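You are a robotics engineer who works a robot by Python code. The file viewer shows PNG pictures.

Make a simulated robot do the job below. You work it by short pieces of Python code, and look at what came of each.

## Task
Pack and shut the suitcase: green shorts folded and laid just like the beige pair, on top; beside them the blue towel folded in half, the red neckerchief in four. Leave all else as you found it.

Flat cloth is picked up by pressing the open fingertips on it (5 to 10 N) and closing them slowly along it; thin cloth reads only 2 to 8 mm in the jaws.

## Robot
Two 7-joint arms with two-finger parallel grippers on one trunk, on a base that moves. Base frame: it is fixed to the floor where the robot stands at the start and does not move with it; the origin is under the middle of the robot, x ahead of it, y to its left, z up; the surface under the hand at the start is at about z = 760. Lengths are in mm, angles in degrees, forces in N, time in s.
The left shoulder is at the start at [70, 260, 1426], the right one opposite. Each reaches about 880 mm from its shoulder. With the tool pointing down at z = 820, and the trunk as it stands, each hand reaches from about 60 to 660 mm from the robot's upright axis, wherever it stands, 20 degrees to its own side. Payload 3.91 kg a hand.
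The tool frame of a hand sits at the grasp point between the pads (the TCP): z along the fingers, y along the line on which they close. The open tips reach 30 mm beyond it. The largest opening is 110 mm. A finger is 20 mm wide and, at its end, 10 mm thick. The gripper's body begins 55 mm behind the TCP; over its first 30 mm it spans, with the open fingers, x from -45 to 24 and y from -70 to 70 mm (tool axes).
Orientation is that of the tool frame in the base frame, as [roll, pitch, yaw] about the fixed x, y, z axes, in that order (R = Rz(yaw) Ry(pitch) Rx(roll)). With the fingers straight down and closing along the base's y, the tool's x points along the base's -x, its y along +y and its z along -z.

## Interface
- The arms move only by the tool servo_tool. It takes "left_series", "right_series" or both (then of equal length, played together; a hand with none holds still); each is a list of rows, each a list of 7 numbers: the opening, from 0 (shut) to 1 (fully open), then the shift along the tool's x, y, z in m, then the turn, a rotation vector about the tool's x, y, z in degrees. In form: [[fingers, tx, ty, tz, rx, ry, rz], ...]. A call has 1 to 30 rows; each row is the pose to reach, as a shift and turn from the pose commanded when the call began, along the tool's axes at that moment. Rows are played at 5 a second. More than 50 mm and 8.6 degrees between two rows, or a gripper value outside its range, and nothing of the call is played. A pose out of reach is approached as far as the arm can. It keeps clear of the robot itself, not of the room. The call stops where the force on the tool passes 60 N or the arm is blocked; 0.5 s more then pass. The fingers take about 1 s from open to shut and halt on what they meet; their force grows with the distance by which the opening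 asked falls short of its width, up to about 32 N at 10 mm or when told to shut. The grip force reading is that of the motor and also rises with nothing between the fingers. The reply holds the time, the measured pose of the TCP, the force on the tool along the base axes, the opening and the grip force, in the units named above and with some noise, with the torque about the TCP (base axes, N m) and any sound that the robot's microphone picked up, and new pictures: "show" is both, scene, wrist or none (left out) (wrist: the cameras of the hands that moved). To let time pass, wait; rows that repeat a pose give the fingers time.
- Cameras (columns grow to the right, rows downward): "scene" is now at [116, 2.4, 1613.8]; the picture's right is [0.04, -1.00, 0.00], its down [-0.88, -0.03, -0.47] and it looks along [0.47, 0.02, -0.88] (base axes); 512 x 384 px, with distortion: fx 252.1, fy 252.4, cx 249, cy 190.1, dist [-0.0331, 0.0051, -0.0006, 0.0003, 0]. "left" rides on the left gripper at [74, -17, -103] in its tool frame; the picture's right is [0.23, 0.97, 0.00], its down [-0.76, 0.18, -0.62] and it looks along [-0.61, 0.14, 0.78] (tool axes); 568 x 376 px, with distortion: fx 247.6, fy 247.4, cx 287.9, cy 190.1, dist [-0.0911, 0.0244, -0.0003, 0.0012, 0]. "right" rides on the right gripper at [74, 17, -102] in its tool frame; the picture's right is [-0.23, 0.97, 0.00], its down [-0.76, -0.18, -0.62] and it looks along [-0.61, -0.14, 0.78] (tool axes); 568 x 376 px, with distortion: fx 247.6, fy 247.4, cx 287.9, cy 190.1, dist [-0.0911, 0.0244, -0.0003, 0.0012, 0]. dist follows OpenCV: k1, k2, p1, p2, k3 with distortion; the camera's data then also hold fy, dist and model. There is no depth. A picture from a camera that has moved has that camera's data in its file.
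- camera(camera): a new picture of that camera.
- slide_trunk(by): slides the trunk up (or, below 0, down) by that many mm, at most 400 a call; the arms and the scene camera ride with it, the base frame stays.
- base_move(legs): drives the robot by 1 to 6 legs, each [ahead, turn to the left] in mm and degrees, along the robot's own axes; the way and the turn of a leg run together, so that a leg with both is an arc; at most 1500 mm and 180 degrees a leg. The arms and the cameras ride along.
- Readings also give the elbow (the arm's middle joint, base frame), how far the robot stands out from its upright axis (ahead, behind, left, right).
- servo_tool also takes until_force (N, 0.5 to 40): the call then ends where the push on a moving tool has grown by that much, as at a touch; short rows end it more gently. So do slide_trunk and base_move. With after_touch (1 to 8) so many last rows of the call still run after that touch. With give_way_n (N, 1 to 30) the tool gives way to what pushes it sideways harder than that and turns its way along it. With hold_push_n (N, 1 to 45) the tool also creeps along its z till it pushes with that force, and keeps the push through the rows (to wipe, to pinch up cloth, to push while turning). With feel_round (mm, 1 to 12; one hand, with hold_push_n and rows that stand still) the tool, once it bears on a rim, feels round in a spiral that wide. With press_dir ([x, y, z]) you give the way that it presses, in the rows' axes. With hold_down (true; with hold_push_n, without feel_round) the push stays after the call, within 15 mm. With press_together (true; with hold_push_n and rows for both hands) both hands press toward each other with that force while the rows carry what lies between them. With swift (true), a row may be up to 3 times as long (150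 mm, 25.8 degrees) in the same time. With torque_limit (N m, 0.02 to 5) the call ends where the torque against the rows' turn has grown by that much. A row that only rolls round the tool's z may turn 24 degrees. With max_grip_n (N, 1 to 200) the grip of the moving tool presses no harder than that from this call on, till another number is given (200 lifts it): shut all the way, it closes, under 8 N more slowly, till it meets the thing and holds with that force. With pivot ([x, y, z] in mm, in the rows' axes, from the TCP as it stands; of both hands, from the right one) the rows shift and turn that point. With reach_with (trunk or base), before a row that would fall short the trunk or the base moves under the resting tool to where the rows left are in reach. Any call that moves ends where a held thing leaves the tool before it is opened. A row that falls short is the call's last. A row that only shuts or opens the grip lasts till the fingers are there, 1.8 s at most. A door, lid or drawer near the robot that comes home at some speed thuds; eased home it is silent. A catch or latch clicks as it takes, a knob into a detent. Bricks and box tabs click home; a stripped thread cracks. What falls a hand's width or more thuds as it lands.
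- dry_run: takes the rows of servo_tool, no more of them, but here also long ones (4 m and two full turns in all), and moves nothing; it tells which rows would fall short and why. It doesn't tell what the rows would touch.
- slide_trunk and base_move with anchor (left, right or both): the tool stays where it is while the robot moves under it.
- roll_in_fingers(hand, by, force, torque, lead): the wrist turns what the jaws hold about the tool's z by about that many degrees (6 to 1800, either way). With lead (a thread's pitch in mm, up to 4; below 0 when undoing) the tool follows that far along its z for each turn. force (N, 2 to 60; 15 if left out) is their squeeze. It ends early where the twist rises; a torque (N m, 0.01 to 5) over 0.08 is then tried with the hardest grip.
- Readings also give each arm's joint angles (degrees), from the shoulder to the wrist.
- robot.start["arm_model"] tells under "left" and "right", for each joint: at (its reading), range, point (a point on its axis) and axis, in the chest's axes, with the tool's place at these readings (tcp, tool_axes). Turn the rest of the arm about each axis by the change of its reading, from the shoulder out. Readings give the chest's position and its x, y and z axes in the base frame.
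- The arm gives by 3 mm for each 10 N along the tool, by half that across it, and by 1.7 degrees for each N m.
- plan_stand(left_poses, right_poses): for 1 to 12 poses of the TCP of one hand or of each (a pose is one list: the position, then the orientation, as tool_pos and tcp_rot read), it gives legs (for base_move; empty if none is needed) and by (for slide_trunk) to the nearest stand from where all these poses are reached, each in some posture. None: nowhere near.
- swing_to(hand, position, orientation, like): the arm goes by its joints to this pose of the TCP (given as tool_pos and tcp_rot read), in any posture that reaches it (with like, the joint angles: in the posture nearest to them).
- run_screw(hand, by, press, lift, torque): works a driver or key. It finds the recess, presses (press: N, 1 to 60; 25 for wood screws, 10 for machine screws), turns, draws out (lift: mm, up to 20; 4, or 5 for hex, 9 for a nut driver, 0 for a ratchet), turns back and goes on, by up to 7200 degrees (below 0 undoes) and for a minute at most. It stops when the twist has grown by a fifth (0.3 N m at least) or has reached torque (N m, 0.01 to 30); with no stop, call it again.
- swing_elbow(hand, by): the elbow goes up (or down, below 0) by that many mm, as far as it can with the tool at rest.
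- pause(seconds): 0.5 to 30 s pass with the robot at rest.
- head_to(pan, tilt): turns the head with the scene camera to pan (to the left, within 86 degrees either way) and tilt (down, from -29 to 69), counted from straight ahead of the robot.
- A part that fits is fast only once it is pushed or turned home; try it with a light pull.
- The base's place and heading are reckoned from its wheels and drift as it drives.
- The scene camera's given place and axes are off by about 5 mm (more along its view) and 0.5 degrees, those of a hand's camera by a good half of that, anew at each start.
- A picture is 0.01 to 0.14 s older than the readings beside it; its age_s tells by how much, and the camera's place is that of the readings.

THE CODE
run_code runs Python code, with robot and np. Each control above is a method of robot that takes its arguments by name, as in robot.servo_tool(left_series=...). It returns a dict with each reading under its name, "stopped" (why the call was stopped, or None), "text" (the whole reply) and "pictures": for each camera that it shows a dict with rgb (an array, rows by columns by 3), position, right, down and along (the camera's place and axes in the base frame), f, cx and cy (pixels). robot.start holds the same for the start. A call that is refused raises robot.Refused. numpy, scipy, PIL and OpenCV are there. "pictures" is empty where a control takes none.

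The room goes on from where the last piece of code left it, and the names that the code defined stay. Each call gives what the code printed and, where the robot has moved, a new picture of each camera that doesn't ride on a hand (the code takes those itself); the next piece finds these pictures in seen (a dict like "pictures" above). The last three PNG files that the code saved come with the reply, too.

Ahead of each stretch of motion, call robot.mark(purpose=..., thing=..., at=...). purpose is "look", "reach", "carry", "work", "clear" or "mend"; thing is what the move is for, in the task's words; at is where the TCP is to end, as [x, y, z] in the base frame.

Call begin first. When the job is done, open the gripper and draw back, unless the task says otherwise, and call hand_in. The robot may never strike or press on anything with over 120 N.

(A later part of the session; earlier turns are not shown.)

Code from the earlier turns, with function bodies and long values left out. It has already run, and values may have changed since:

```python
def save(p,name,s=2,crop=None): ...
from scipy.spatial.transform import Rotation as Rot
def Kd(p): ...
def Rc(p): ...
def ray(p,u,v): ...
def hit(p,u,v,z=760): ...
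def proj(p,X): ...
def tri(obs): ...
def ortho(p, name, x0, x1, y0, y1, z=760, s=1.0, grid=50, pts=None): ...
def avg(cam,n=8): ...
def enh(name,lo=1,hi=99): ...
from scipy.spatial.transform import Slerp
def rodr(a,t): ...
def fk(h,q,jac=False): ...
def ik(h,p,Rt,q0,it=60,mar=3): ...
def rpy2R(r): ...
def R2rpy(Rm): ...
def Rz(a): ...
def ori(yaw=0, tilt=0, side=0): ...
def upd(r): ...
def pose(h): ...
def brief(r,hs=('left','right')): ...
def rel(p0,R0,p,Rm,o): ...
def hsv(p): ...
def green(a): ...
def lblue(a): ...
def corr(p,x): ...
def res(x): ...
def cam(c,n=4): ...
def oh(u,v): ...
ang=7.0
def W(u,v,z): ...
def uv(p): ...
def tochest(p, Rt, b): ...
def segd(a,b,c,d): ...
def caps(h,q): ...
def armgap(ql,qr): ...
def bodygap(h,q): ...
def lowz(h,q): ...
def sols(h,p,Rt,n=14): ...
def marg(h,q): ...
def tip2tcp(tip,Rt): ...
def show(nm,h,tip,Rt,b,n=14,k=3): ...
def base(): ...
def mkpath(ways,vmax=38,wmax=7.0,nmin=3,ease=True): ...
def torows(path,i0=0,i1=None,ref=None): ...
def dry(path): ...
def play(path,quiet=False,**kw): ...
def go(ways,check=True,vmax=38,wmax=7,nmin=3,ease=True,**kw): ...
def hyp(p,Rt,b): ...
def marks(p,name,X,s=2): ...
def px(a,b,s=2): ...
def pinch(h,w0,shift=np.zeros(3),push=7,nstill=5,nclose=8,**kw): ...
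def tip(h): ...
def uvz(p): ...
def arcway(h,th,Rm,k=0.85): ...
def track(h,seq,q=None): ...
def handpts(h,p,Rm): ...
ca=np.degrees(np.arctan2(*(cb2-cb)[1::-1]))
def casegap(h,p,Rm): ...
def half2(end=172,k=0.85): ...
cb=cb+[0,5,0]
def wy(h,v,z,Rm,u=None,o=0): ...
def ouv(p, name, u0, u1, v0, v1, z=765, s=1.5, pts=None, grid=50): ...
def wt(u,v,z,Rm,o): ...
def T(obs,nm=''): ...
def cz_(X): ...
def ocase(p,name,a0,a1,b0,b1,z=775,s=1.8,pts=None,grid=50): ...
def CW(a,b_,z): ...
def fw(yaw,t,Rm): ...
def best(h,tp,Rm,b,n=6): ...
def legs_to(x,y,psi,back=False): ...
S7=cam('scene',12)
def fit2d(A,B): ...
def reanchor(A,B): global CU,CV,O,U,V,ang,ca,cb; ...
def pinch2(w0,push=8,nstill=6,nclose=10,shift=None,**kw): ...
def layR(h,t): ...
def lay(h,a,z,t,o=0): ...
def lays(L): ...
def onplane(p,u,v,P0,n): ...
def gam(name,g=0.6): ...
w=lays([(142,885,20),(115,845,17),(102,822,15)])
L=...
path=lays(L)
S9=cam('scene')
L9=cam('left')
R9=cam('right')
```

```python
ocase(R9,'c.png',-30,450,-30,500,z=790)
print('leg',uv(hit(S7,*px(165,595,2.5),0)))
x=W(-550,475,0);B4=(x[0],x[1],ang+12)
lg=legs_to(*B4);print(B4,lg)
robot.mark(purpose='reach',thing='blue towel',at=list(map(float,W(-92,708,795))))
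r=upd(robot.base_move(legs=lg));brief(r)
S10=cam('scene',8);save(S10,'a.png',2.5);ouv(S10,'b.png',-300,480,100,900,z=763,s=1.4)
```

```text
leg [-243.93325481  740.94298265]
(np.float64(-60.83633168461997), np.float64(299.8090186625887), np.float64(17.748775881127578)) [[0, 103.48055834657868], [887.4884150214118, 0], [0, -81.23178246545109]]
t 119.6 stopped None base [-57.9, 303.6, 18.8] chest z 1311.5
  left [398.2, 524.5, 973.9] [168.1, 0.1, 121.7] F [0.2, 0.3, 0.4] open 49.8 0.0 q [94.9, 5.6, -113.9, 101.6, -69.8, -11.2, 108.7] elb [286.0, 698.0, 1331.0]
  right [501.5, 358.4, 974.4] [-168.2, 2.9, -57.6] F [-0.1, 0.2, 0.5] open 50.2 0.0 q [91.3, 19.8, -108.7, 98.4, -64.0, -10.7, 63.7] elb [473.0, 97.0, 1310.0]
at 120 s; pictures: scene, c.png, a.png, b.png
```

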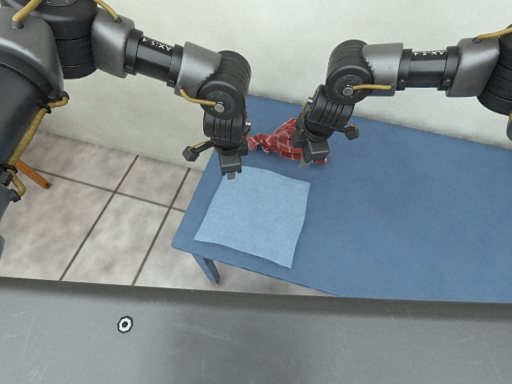

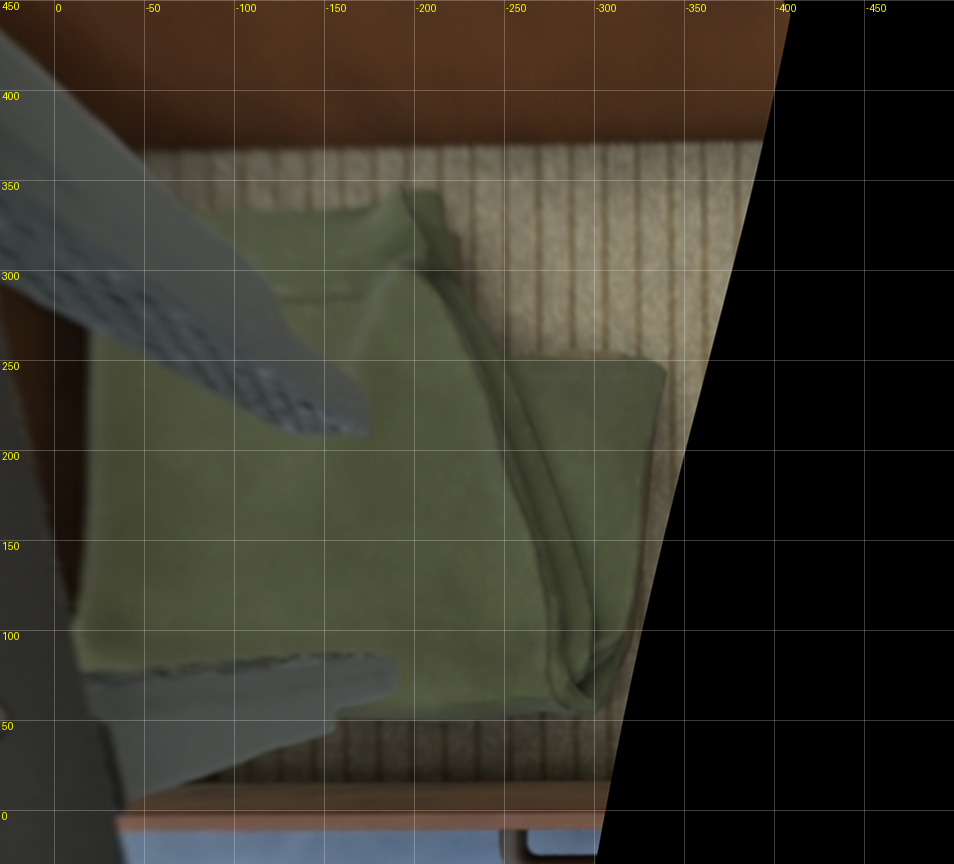

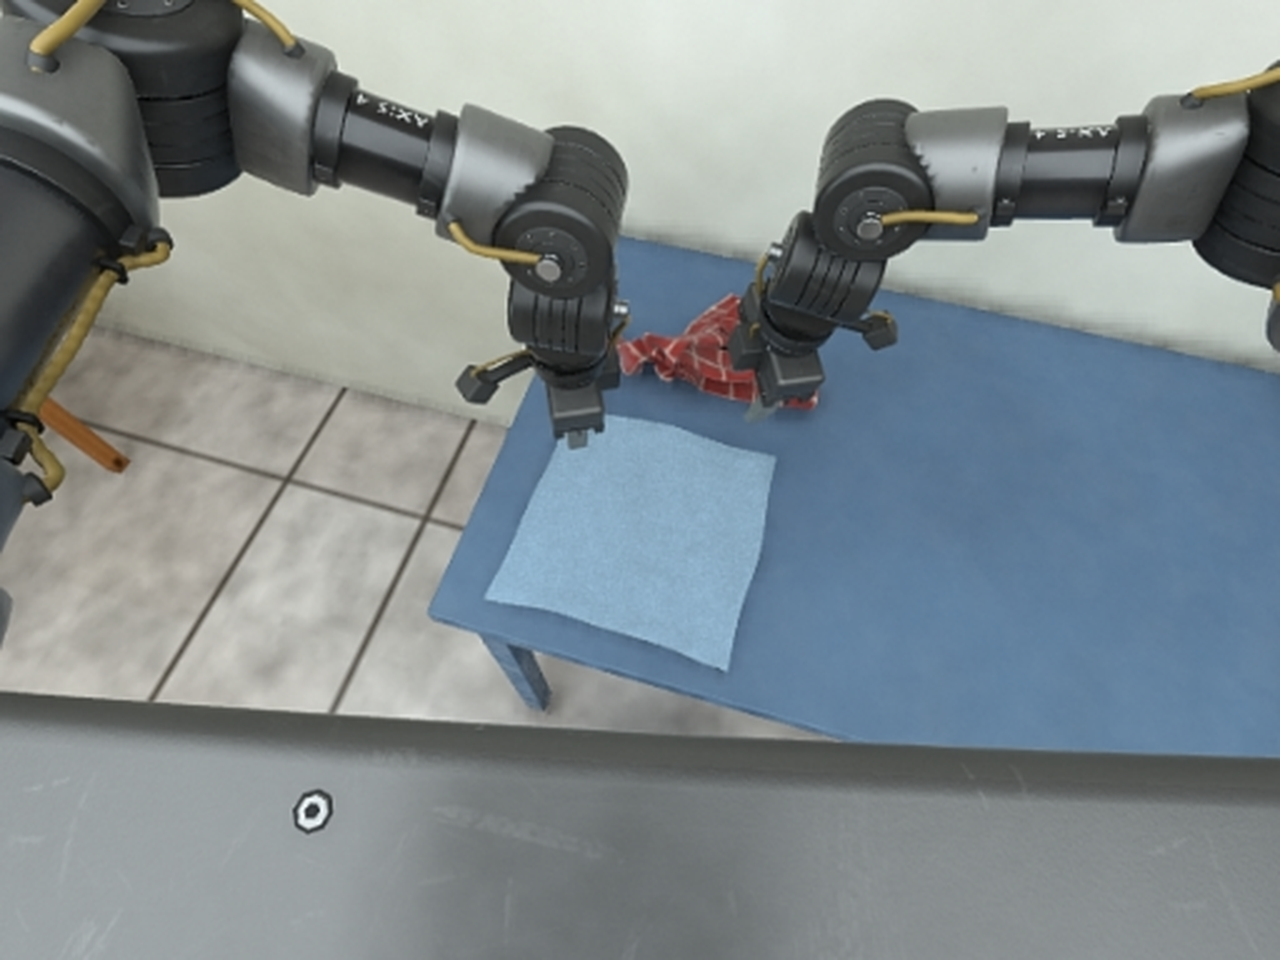

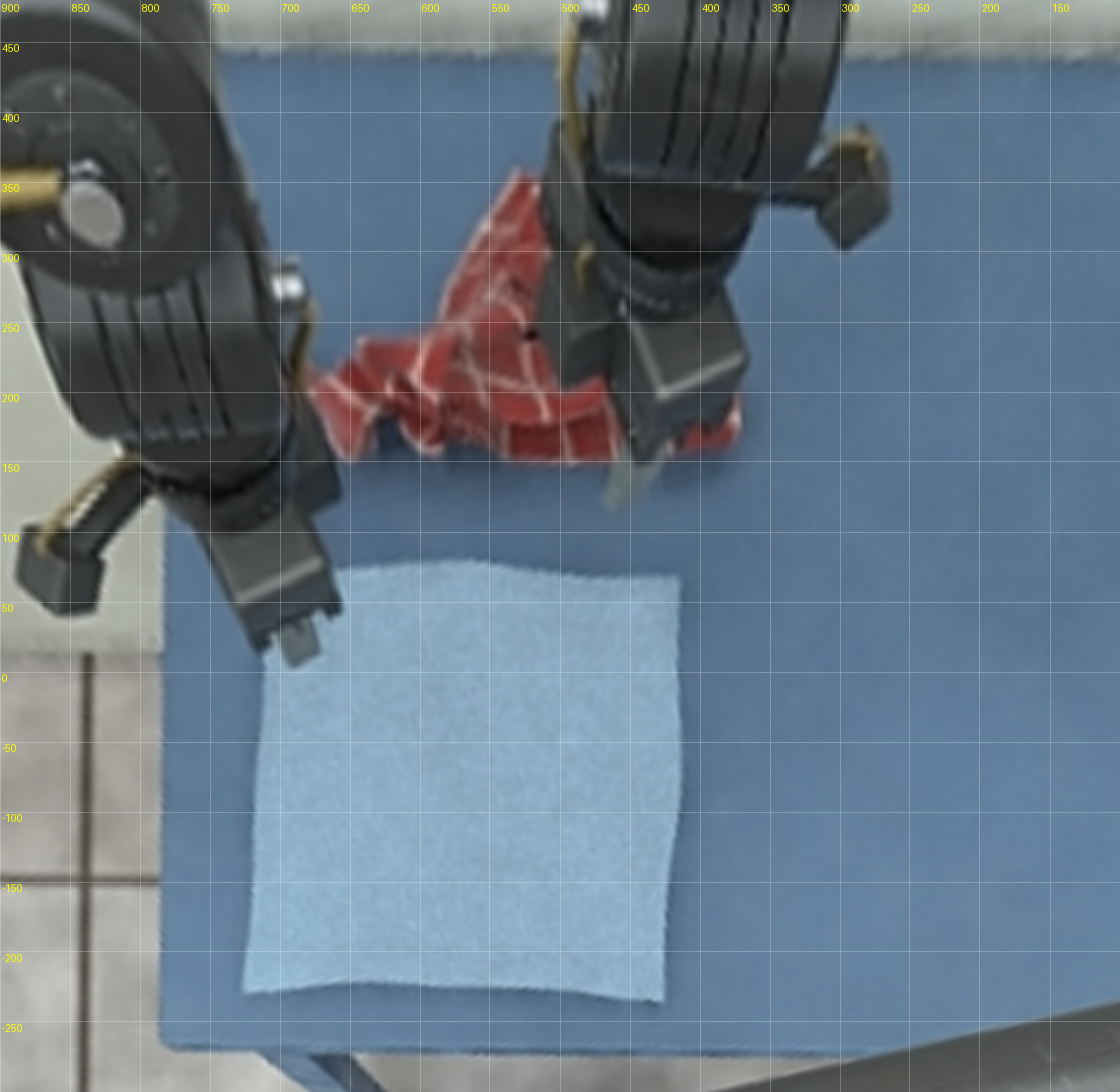

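```python
L10=cam('left');R10=cam('right');ouv(L10,'b.png',-300,480,100,900,z=763,s=1.2);ouv(R10,'c.png',-300,480,100,900,z=763,s=1.2)
```

```text
at 120 s; pictures: b.png, c.png
```

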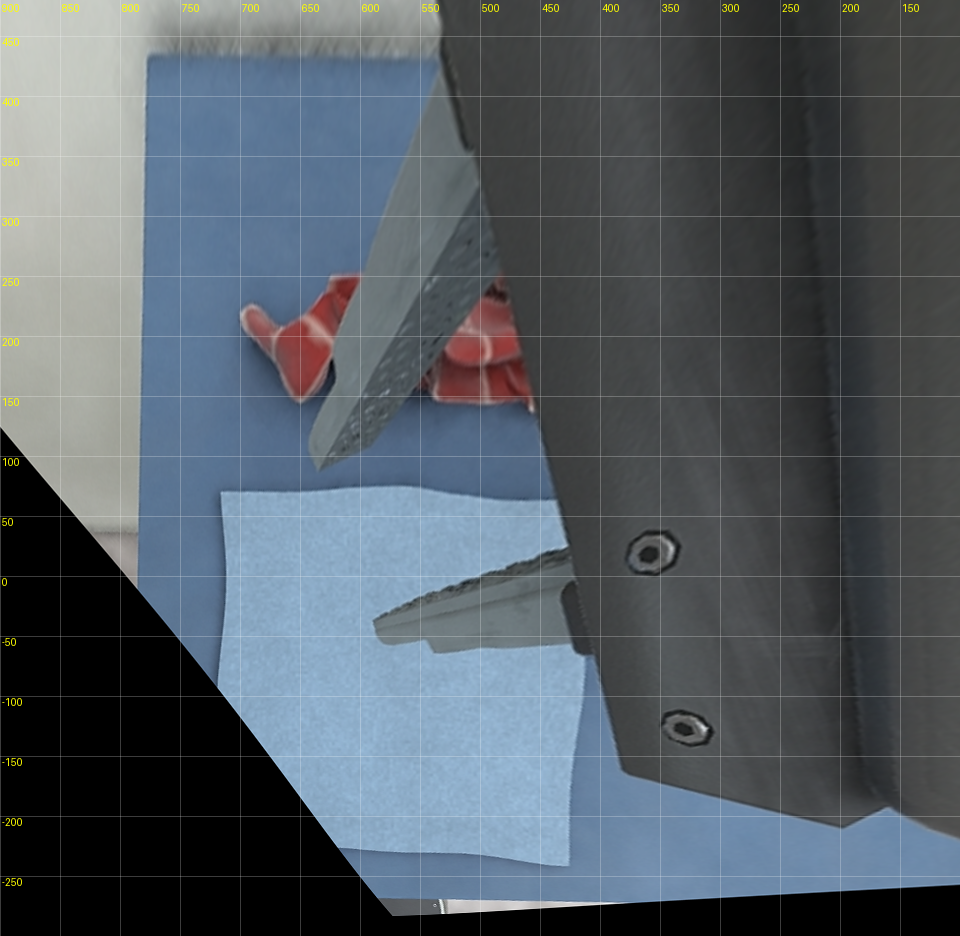

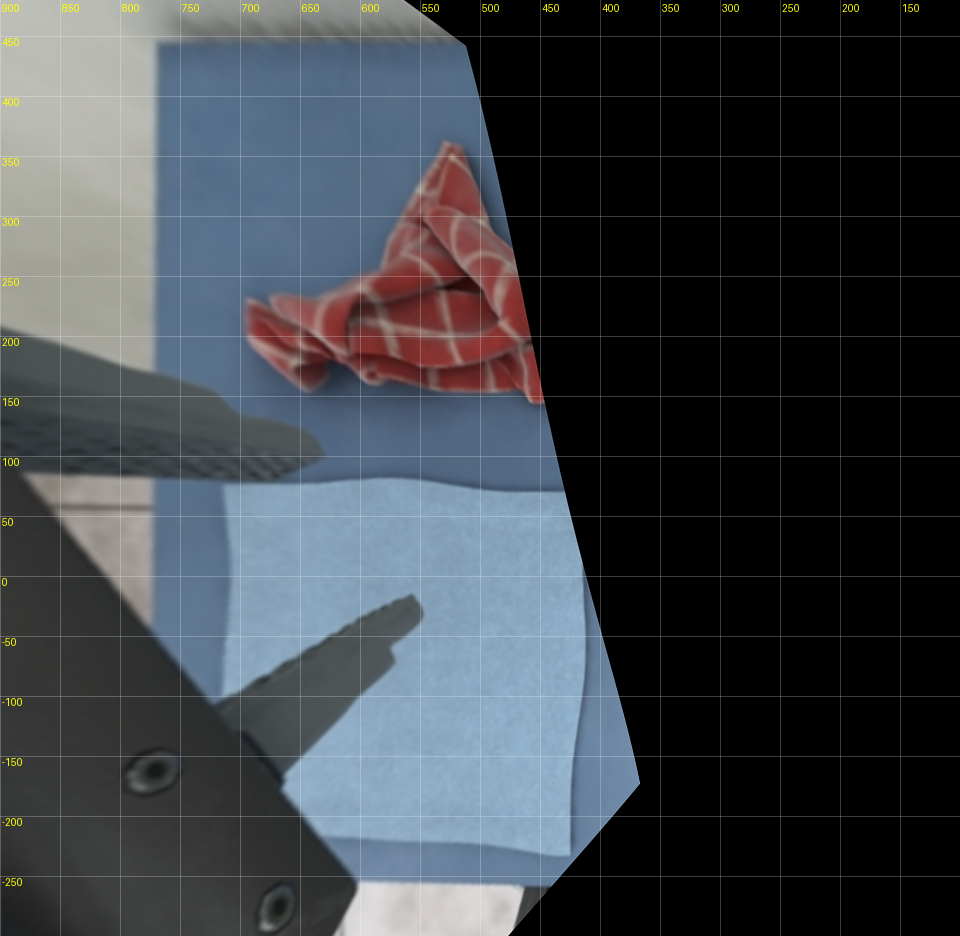

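```python
RLp=ori(ang-91.5);RRp=ori(ang+88.5)
w={'left':[wt(-70,660,850,ori(ang-88,0),54),wt(-77,686,775,RLp,54)],'right':[wt(-70,443,850,ori(ang+92,0),54),wt(-84,446,775,RRp,54)]}
robot.mark(purpose='reach',thing='blue towel',at=list(map(float,w['left'][-1][0])))
r=go(w,vmax=30)
if r:
    robot.mark(purpose='work',thing='blue towel (pinch the middle line)',at=list(map(float,W(-77,686,793))))
    r=pinch2(54,7,nstill=5,nclose=8)
    print(uvz(tip('left')),uvz(tip('right')))
    S10=cam('scene');save(S10,'a.png',2.5);save(cam('left'),'b.png');save(cam('right'),'c.png')
```

```text
t 121.8 stopped None base [-57.9, 303.6, 18.9] chest z 1312.0
  left [388.3, 557.1, 804.7] [-179.8, -0.1, 94.3] F [-0.5, -0.1, -0.2] open 52.9 0.1 q [77.7, 6.0, -124.4, 77.2, -53.0, -4.4, 59.3] elb [272.0, 700.0, 1215.0]
  right [405.8, 318.4, 804.7] [179.9, -0.2, -85.6] F [-0.5, 0.5, -0.2] open 53.0 0.0 q [71.7, 15.5, -113.9, 91.5, -61.7, -18.2, 89.2] elb [448.0, 118.0, 1183.0]
  # left joints allow a turn about the tool's z of: [240.0, -130.0]
  # right joints allow a turn about the tool's z of: [90.0, -270.0]
  rows 9 err {'left': [-0.3, -0.0, -0.3], 'right': [0.1, 0.8, -0.3]}
t 126.7 stopped None base [-57.9, 303.6, 18.9] chest z 1312.0
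  left [388.9, 557.2, 793.5] [179.9, 0.0, 94.4] F [0.3, -1.0, 6.5] open 4.2 32.0 q [76.3, 5.7, -124.6, 75.2, -52.0, -4.8, 58.0] elb [270.0, 697.0, 1205.0]
  right [404.7, 318.1, 793.9] [-179.7, 0.0, -85.8] F [-0.5, 1.1, 7.1] open 4.2 32.2 q [70.4, 15.3, -114.1, 90.0, -60.5, -19.1, 88.0] elb [445.0, 118.0, 1175.0]
  # left joints allow a turn about the tool's z of: [240.0, -140.0]
  # right joints allow a turn about the tool's z of: [90.0, -270.0]
[-76.7 686.  763.5] [-84.8 446.6 763.9]
at 127 s; pictures: scene, a.png, b.png, c.png
```

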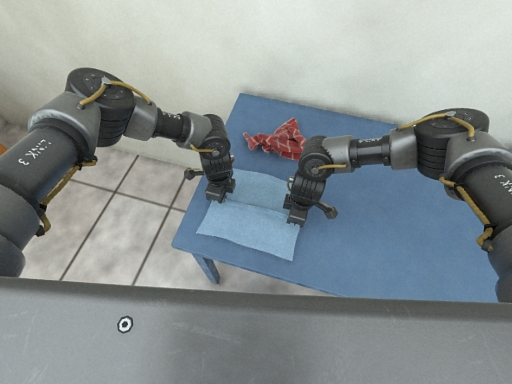

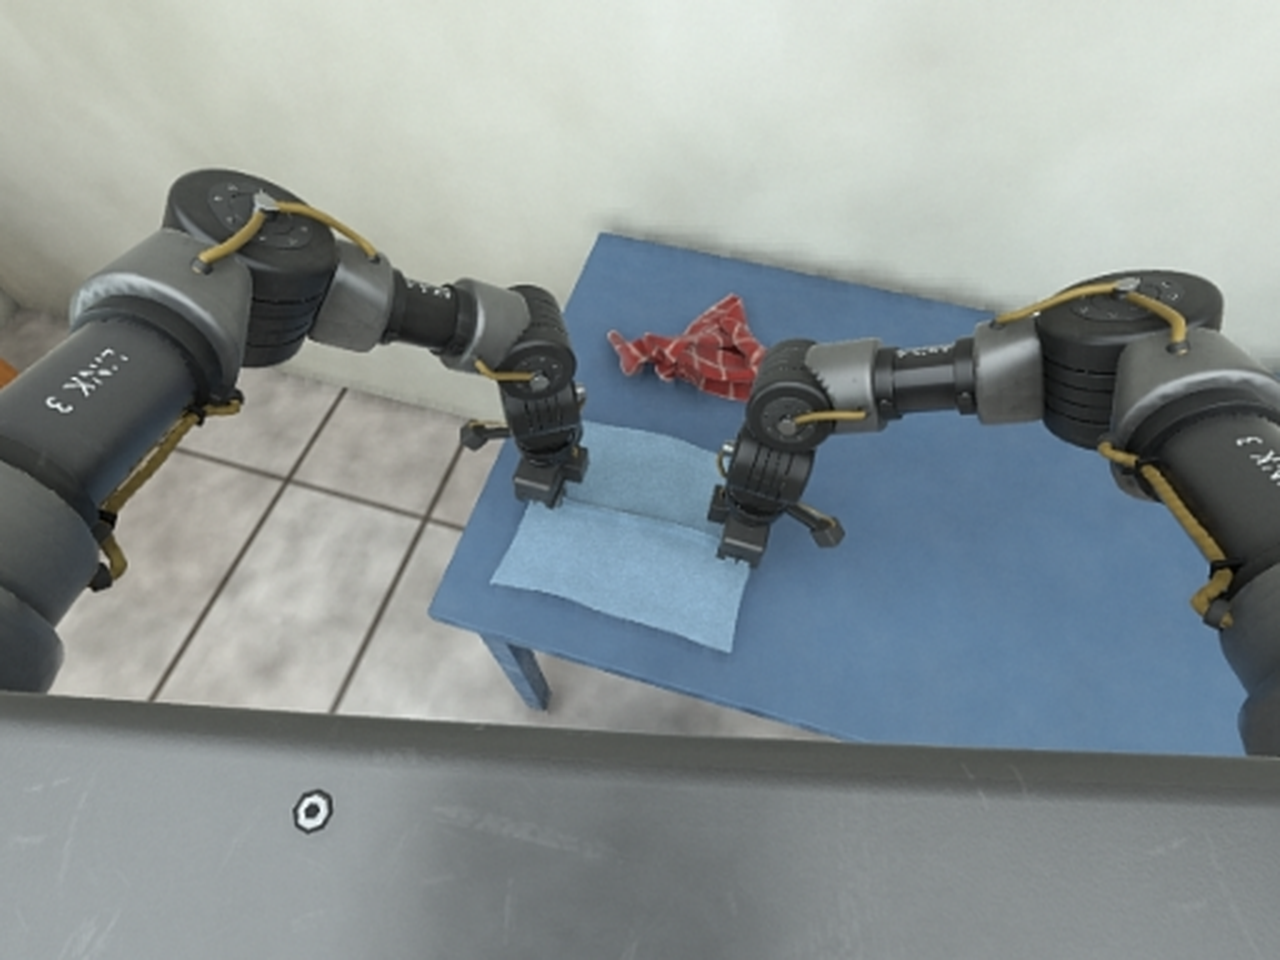

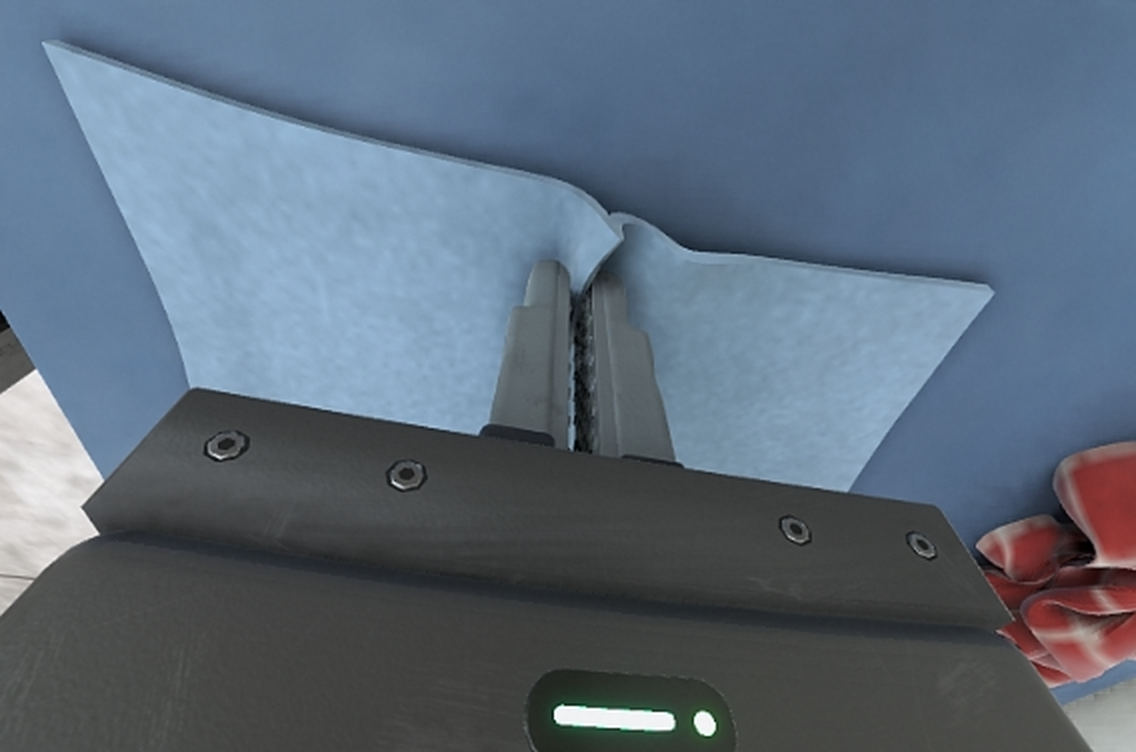

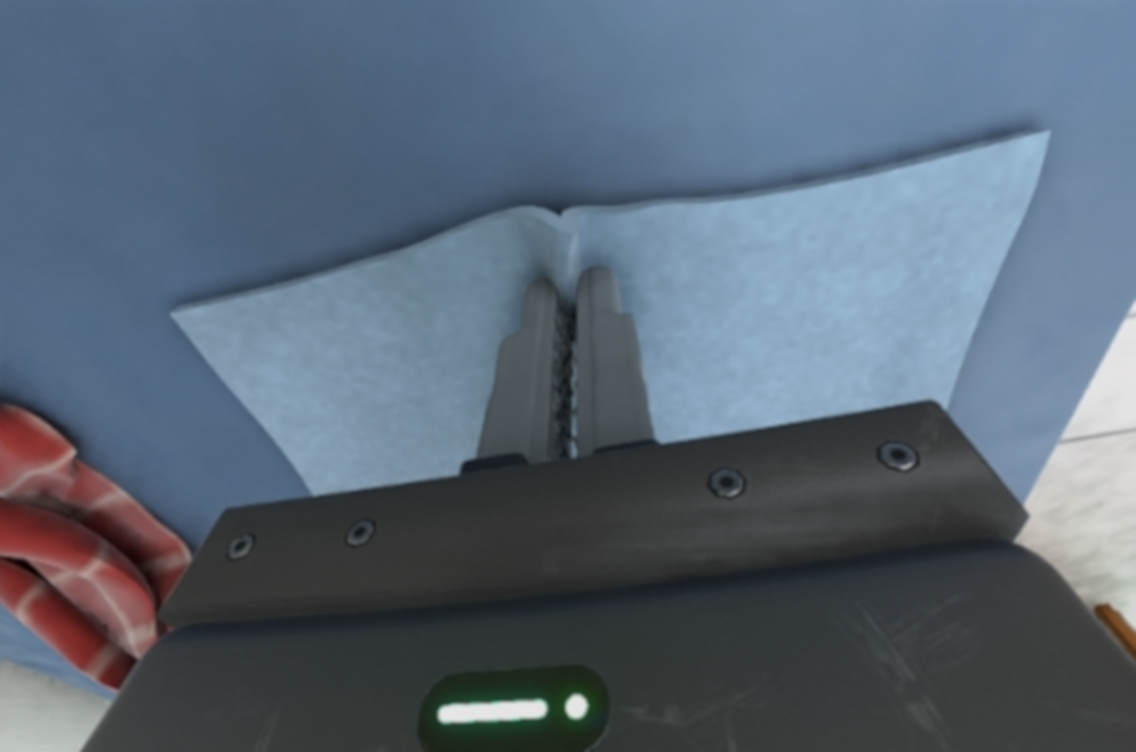

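```python
x=CW(-420,400,0);B5=(x[0],x[1],ca-3,base()[3]);print(B5,uv(x),np.linalg.norm(x[:2]-[421,-1199]))
def layR(h,t,s=0): return fw(ca,t,ori(ca-90,s) if h=='left' else ori(ca+90,-s))
BL={'left':362,'right':601}
for cz in (1312,1220):
    bb=B5[:3]+(cz,);print(cz,[[best(h,CW(a,BL[h],z),layR(h,t),bb) for h in BL] for a,z,t in((378,900,30),(378,900,38),(260,810,25),(230,1060,20))])
w={}
for h in BL:
    p,Rm,_=lay(h,200,1065,20);p,Rm=hyp(p,Rm,B5);p0,R0=pose(h);sl=Slerp([0,1],Rot.from_matrix([R0,Rm]))
    w[h]=[(p0+[0,0,80],R0,0),(p0+[0,0,190]+(p-p0)*[.25,.25,0],sl(.3).as_matrix(),0),(p,Rm,0)]
path=mkpath(w,vmax=30);print(dry(path))
d=[np.linalg.norm((a[0]+a[1][:,2]*30)-(c[0]+c[1][:,2]*30)) for a,c in zip(path['left'],path['right'])];print(np.round(d))
```

```text
(np.float64(136.16144043056), np.float64(-955.9848812275666), np.float64(5.783988497727954), 1312.0) [-479.78185861 -794.21072082] 374.4186867259343
1312 [[-99, 1], [22, 32], [3, 37], [23, 8]]
1220 [[-99, 23], [25, 16], [22, 21], [3, 7]]
every row is in reach
[240. 240. 240. 240. 239. 239. 238. 237. 237. 236. 236. 237. 237. 238.
 239.]
at 127 s; pictures: scene
```

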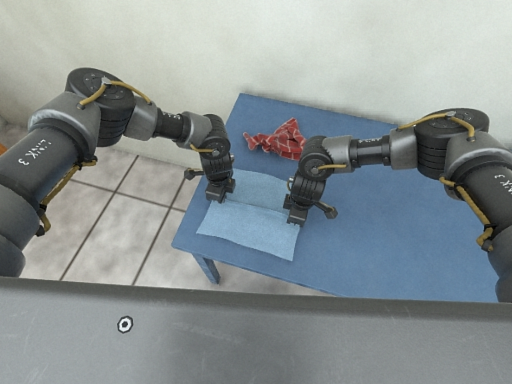

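```python
robot.mark(purpose='carry',thing='blue towel',at=list(map(float,lay('left',262,810,25)[0])))
r=play(path)
S11=cam('scene',8);L11=cam('left',6);R11=cam('right',6);save(S11,'a.png',2.5)
lg=legs_to(*B5[:3]);print(lg)
r=upd(robot.base_move(legs=[lg[0]]));brief(r)
L12=cam('left');R12=cam('right');save(L12,'b.png');save(R12,'c.png')
```

```text
t 130.3 stopped None base [-57.9, 303.6, 18.9] chest z 1311.5
  left [493.8, 565.7, 1089.9] [160.0, -0.3, 111.5] F [0.5, -0.1, 0.0] open 4.1 31.9 q [105.6, 7.8, -110.1, 89.7, -70.6, -4.4, 84.8] elb [270.0, 709.0, 1403.0]
  right [585.3, 344.7, 1089.8] [-160.2, 0.0, -68.2] F [-0.1, 1.3, 0.3] open 4.1 32.1 q [106.6, 20.3, -112.8, 93.5, -65.2, -4.0, 69.6] elb [462.0, 90.0, 1404.0]
  # left joints allow a turn about the tool's z of: [270.0, -90.0]
  # right joints allow a turn about the tool's z of: [110.0, -250.0]
  rows 15 err {'left': [0.1, -0.6, -3.3], 'right': [2.5, 0.2, -3.4]}
[[0, -100.141433772563], [1274.4465134634122, 0], [0, 87.02542227029096]]
t 136.6 stopped None base [-58.7, 302.1, -80.6] chest z 1311.6
  left [121.0, -281.9, 1090.1] [159.9, 0.0, 12.5] F [-0.3, -0.7, 0.2] open 4.2 32.2 q [106.3, 7.9, -111.3, 90.3, -69.3, -4.0, 85.3] elb [296.0, -83.0, 1407.0]
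  right [-112.2, -337.6, 1089.5] [-160.2, -0.1, -167.1] F [0.8, 0.0, 0.2] open 4.2 32.3 q [106.5, 20.3, -112.7, 93.5, -65.3, -4.1, 69.5] elb [-345.0, -176.0, 1404.0]
at 137 s; pictures: scene, a.png, b.png, c.png
```

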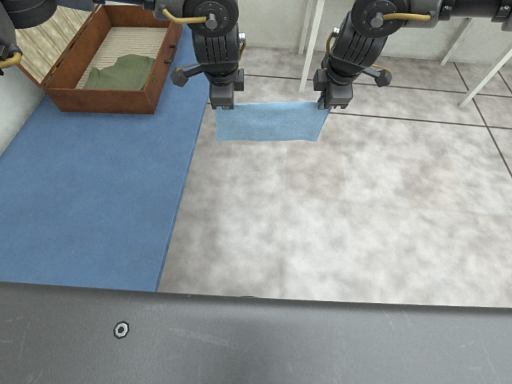

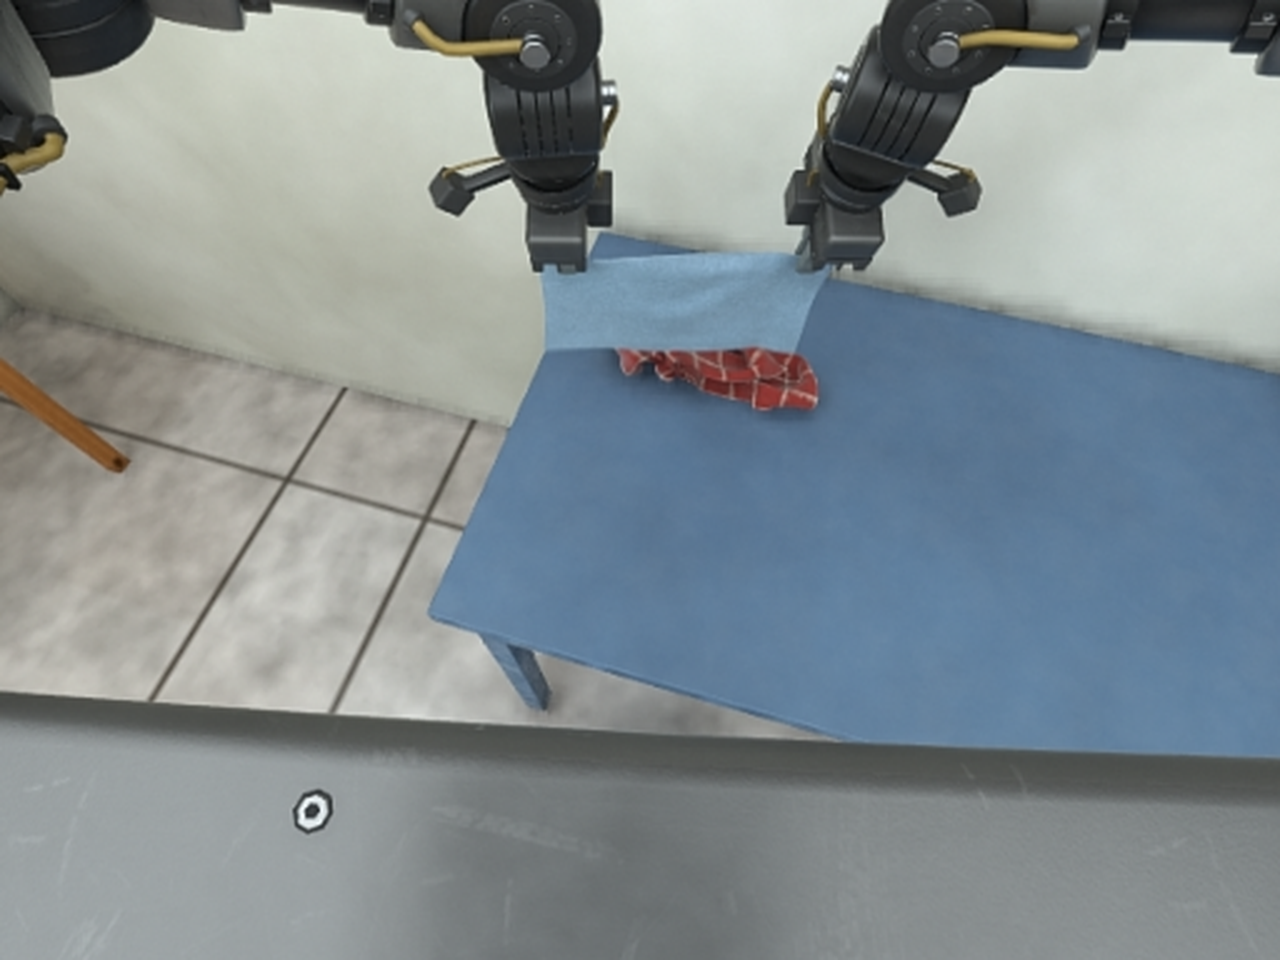

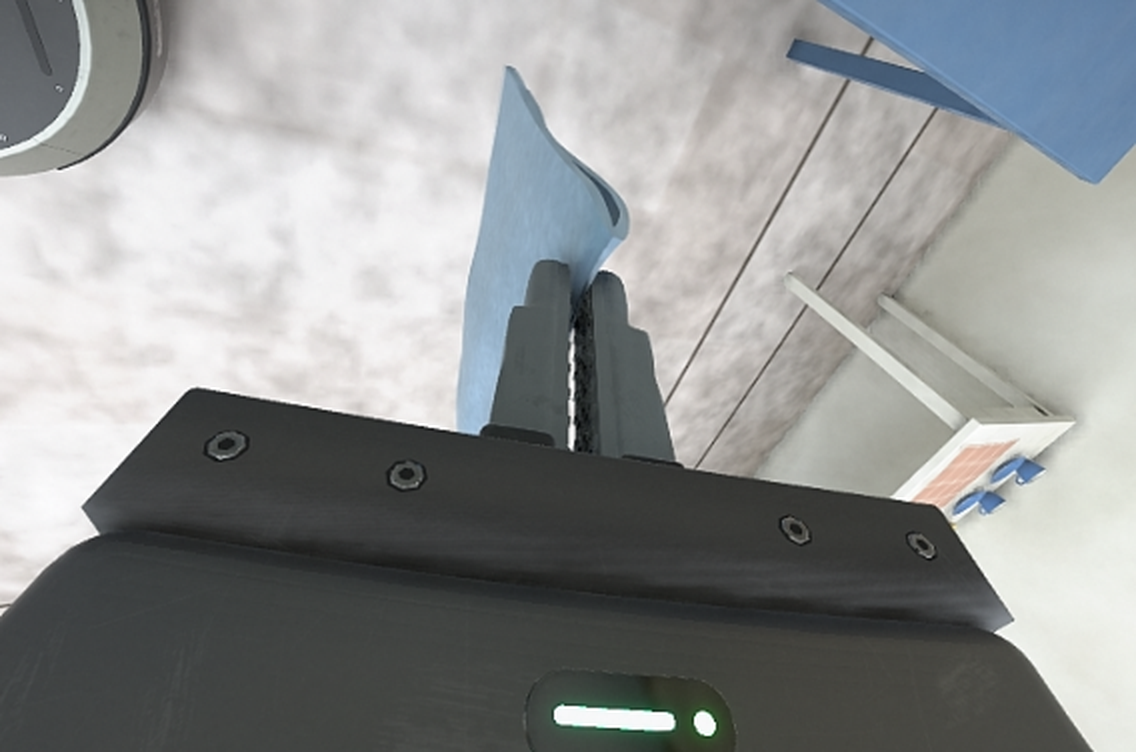

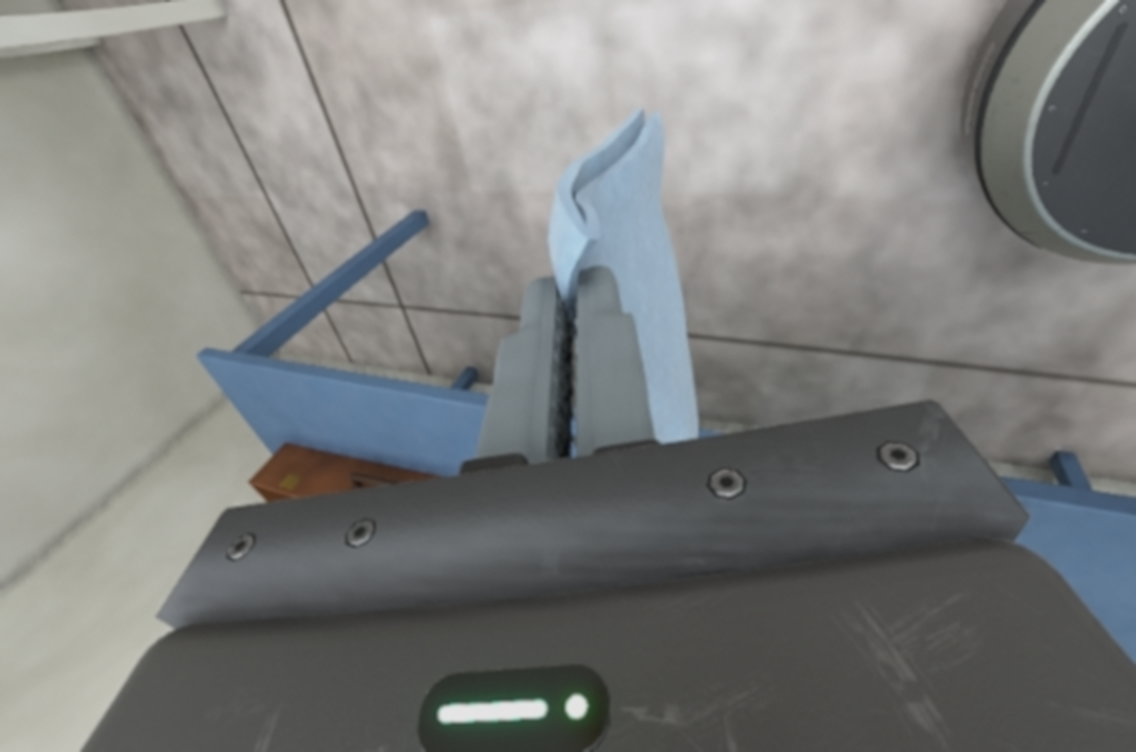

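```python
Sx=cam('scene',2);print('white legs',hit(Sx,303,91,0),hit(L12,*px(790,277),0),'blue leg',hit(R12,*px(422,218),0),hit(L12,*px(793,48),0))
print('case FL',hit(Sx,152.5,113,760),cb)
lg=legs_to(*B5[:3]);print(lg)
lg=[l for l in lg if abs(l[0])>1 or abs(l[1])>1.0]
r=upd(robot.base_move(legs=lg));brief(r)
S12=cam('scene',6);save(S12,'a.png',2.5);ocase(S12,'b.png',-60,480,-60,720,z=768);L12=cam('left');R12=cam('right');ocase(L12,'c.png',-60,480,-60,720,z=768)
```

```text
white legs [ -123.58750796 -1760.68979785     0.        ] [ -103.493875   -1736.23138721     0.        ] blue leg [  439.07846479 -1232.77411711     0.        ] [  442.75946028 -1210.15627768     0.        ]
case FL [ 513.00414731 -503.56193845  760.        ] [ 490.15143385 -496.53838319  760.        ]
[[0, -0.595569746989554], [1273.0862301274228, 0], [0, 86.97955824471751]]
t 147.5 stopped None base [132.3, -912.2, 2.7] chest z 1311.6
  left [731.8, -805.2, 1090.1] [159.9, -0.2, 96.0] F [0.5, -0.3, 0.1] open 4.2 31.5 q [106.3, 7.7, -111.2, 90.1, -69.5, -3.9, 85.4] elb [555.0, -608.0, 1407.0]
  right [760.4, -1043.0, 1089.3] [-160.3, 0.2, -83.7] F [0.2, 0.7, 0.2] open 4.1 31.6 q [106.4, 20.4, -112.6, 93.4, -65.2, -4.1, 69.3] elb [572.0, -1256.0, 1403.0]
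at 149 s; pictures: scene, a.png, b.png, c.png
```

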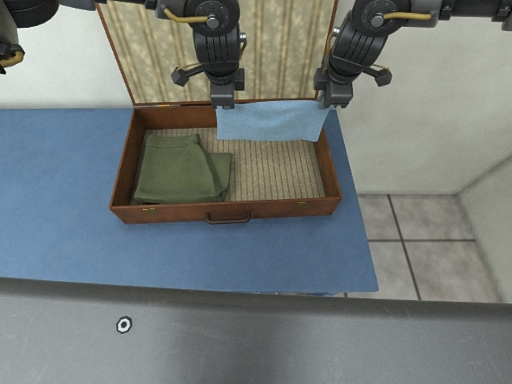

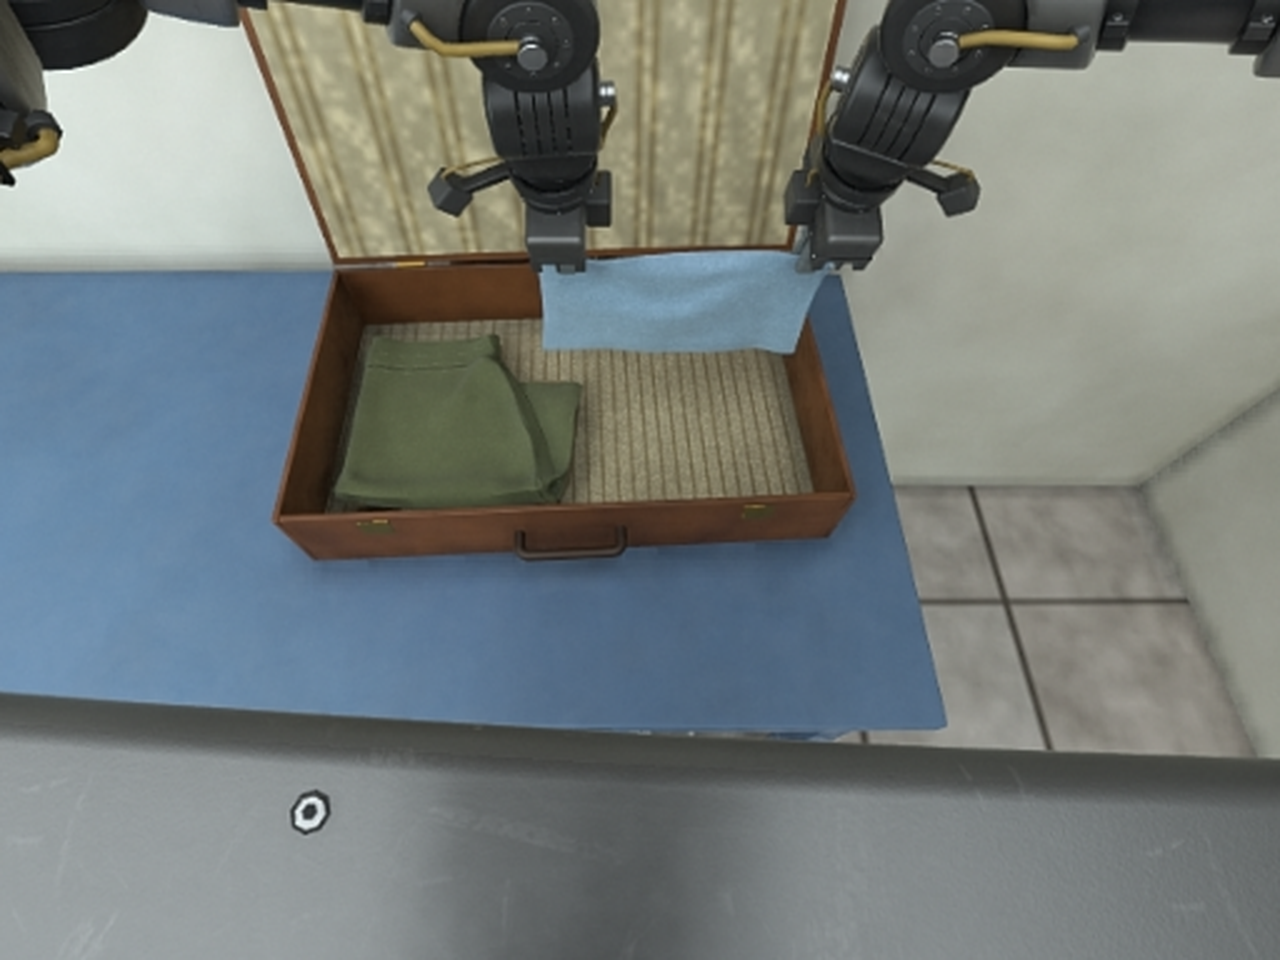

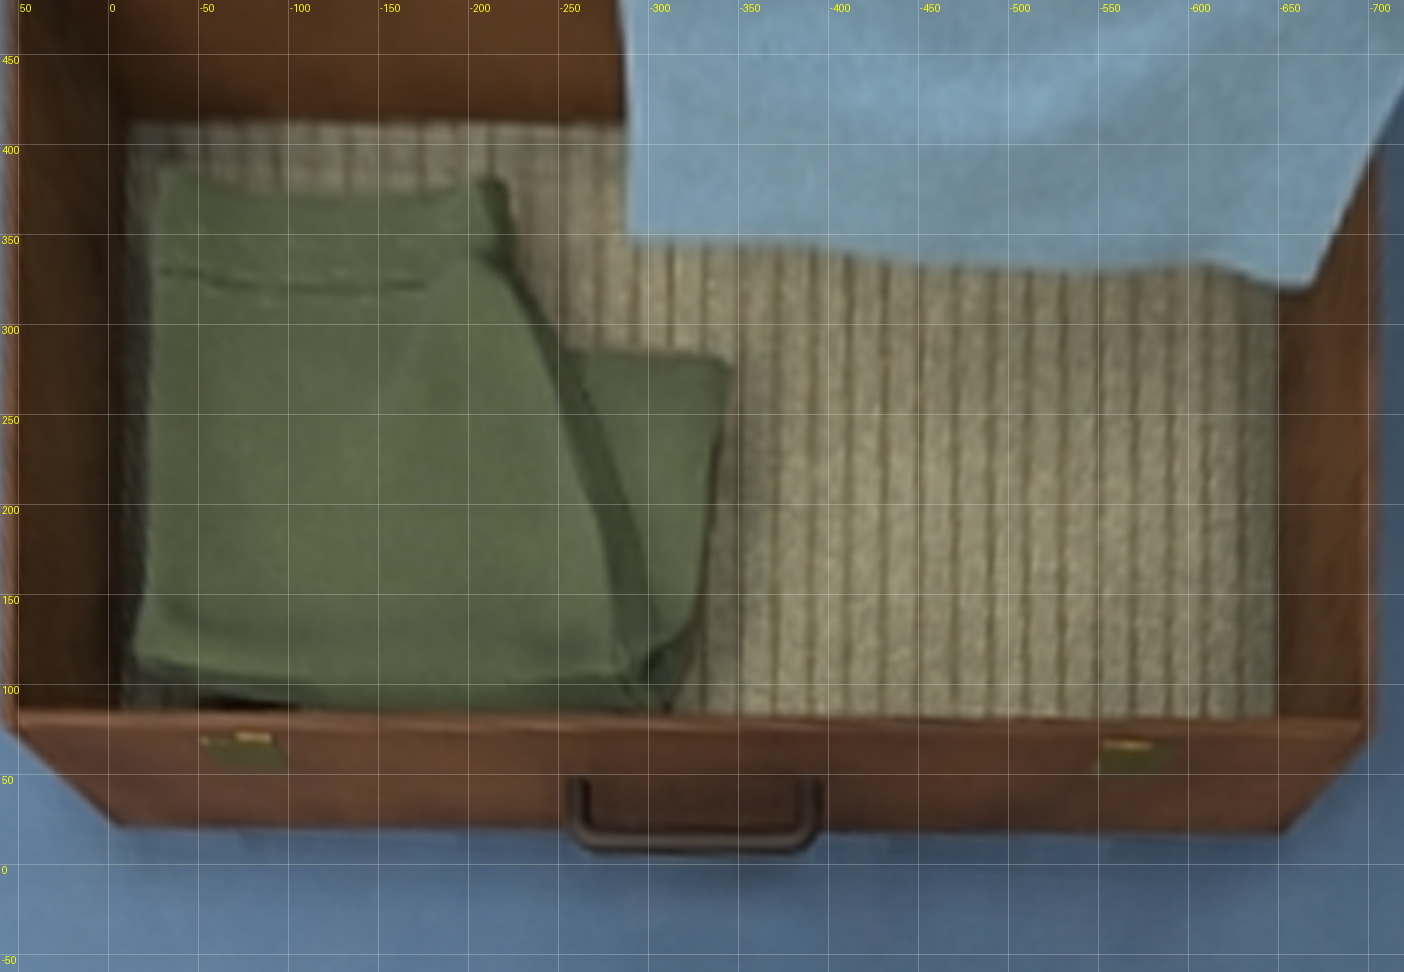

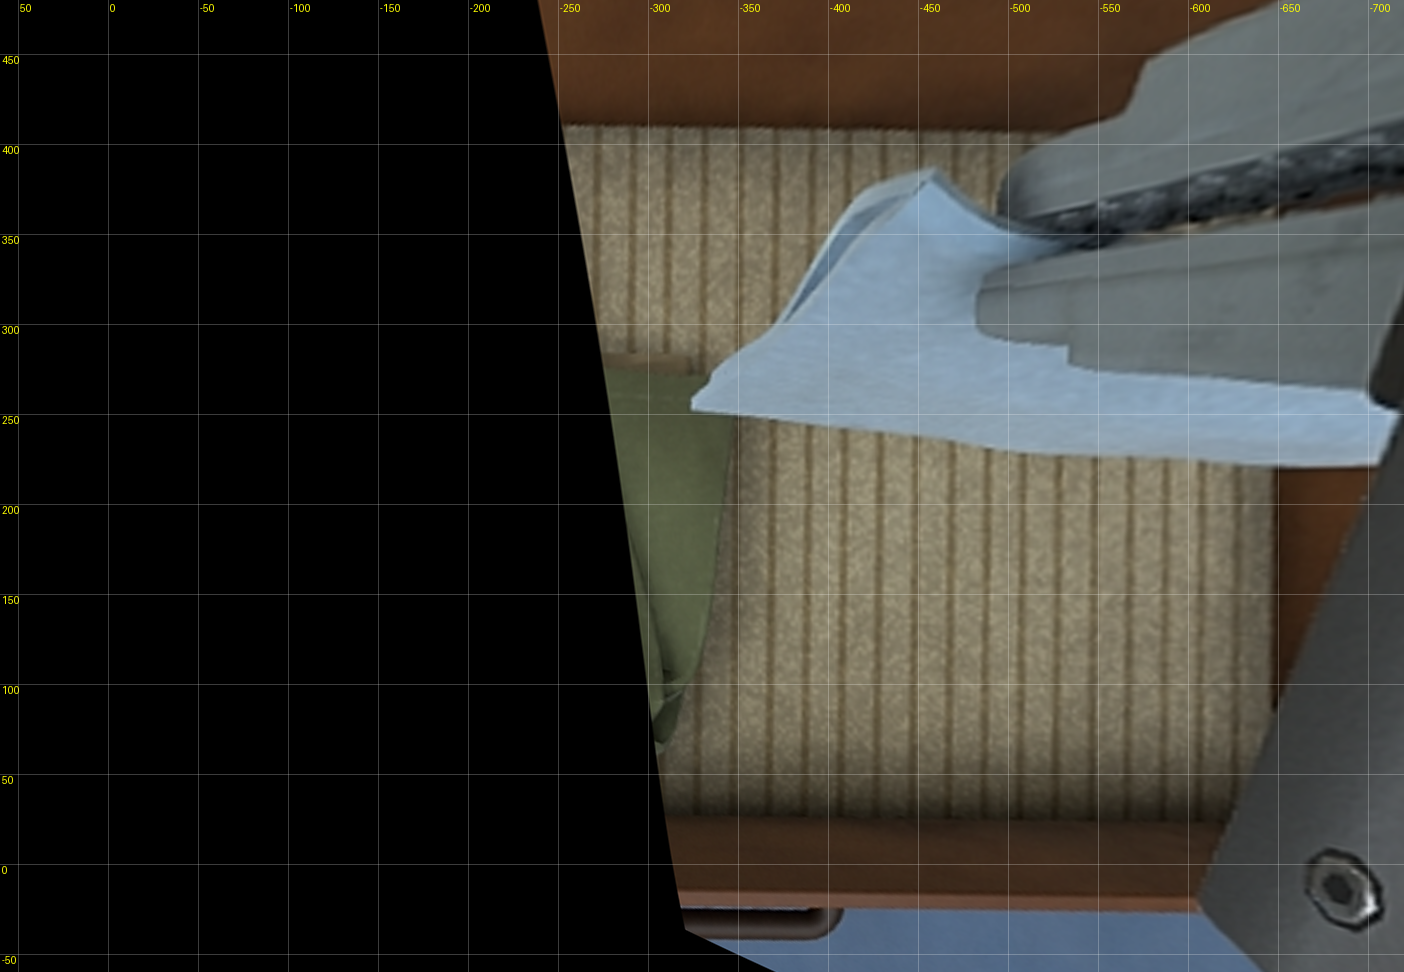

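```python
def recase(S,FL,FR,BL_,s=2.5):
    B=[hit(S,*px(*q,s),874) for q in(FL,FR,BL_)];print(np.linalg.norm(B[1]-B[0]),np.linalg.norm(B[2]-B[0]))
    reanchor([CW(0,0,0),CW(0,652,0),CW(396,0,0)],B)
recase(S12,(273,519),(856,497),(332,267))
print(cz_(tip('left')),cz_(tip('right')),ca)
save(L12,'a.png');save(R12,'b.png');ocase(S12,'c.png',-60,480,-60,720,z=768)
T([(S12,*px(544,350,2.5)),(L12,*px(508,68))],'left corner');T([(S12,*px(794,353,2.5)),(R12,*px(655,113))],'right corner')
```

```text
651.1223577252251 397.10669621829754
fit -0.41 [[0.9, -2.2], [-2.0, -1.7], [1.1, 3.9]]
[ 179.2  340.1 1061.9] [ 172.6  579.5 1061.1] 8.373149625945342
left corner [ 748.  -764.7  916.4] case [190.8 302.1 916.4] [2. 2.]
right corner [  776.6 -1064.6   918.1] case [175.4 603.  918.1] [2.7 2.7]
at 149 s; pictures: a.png, b.png, c.png
```

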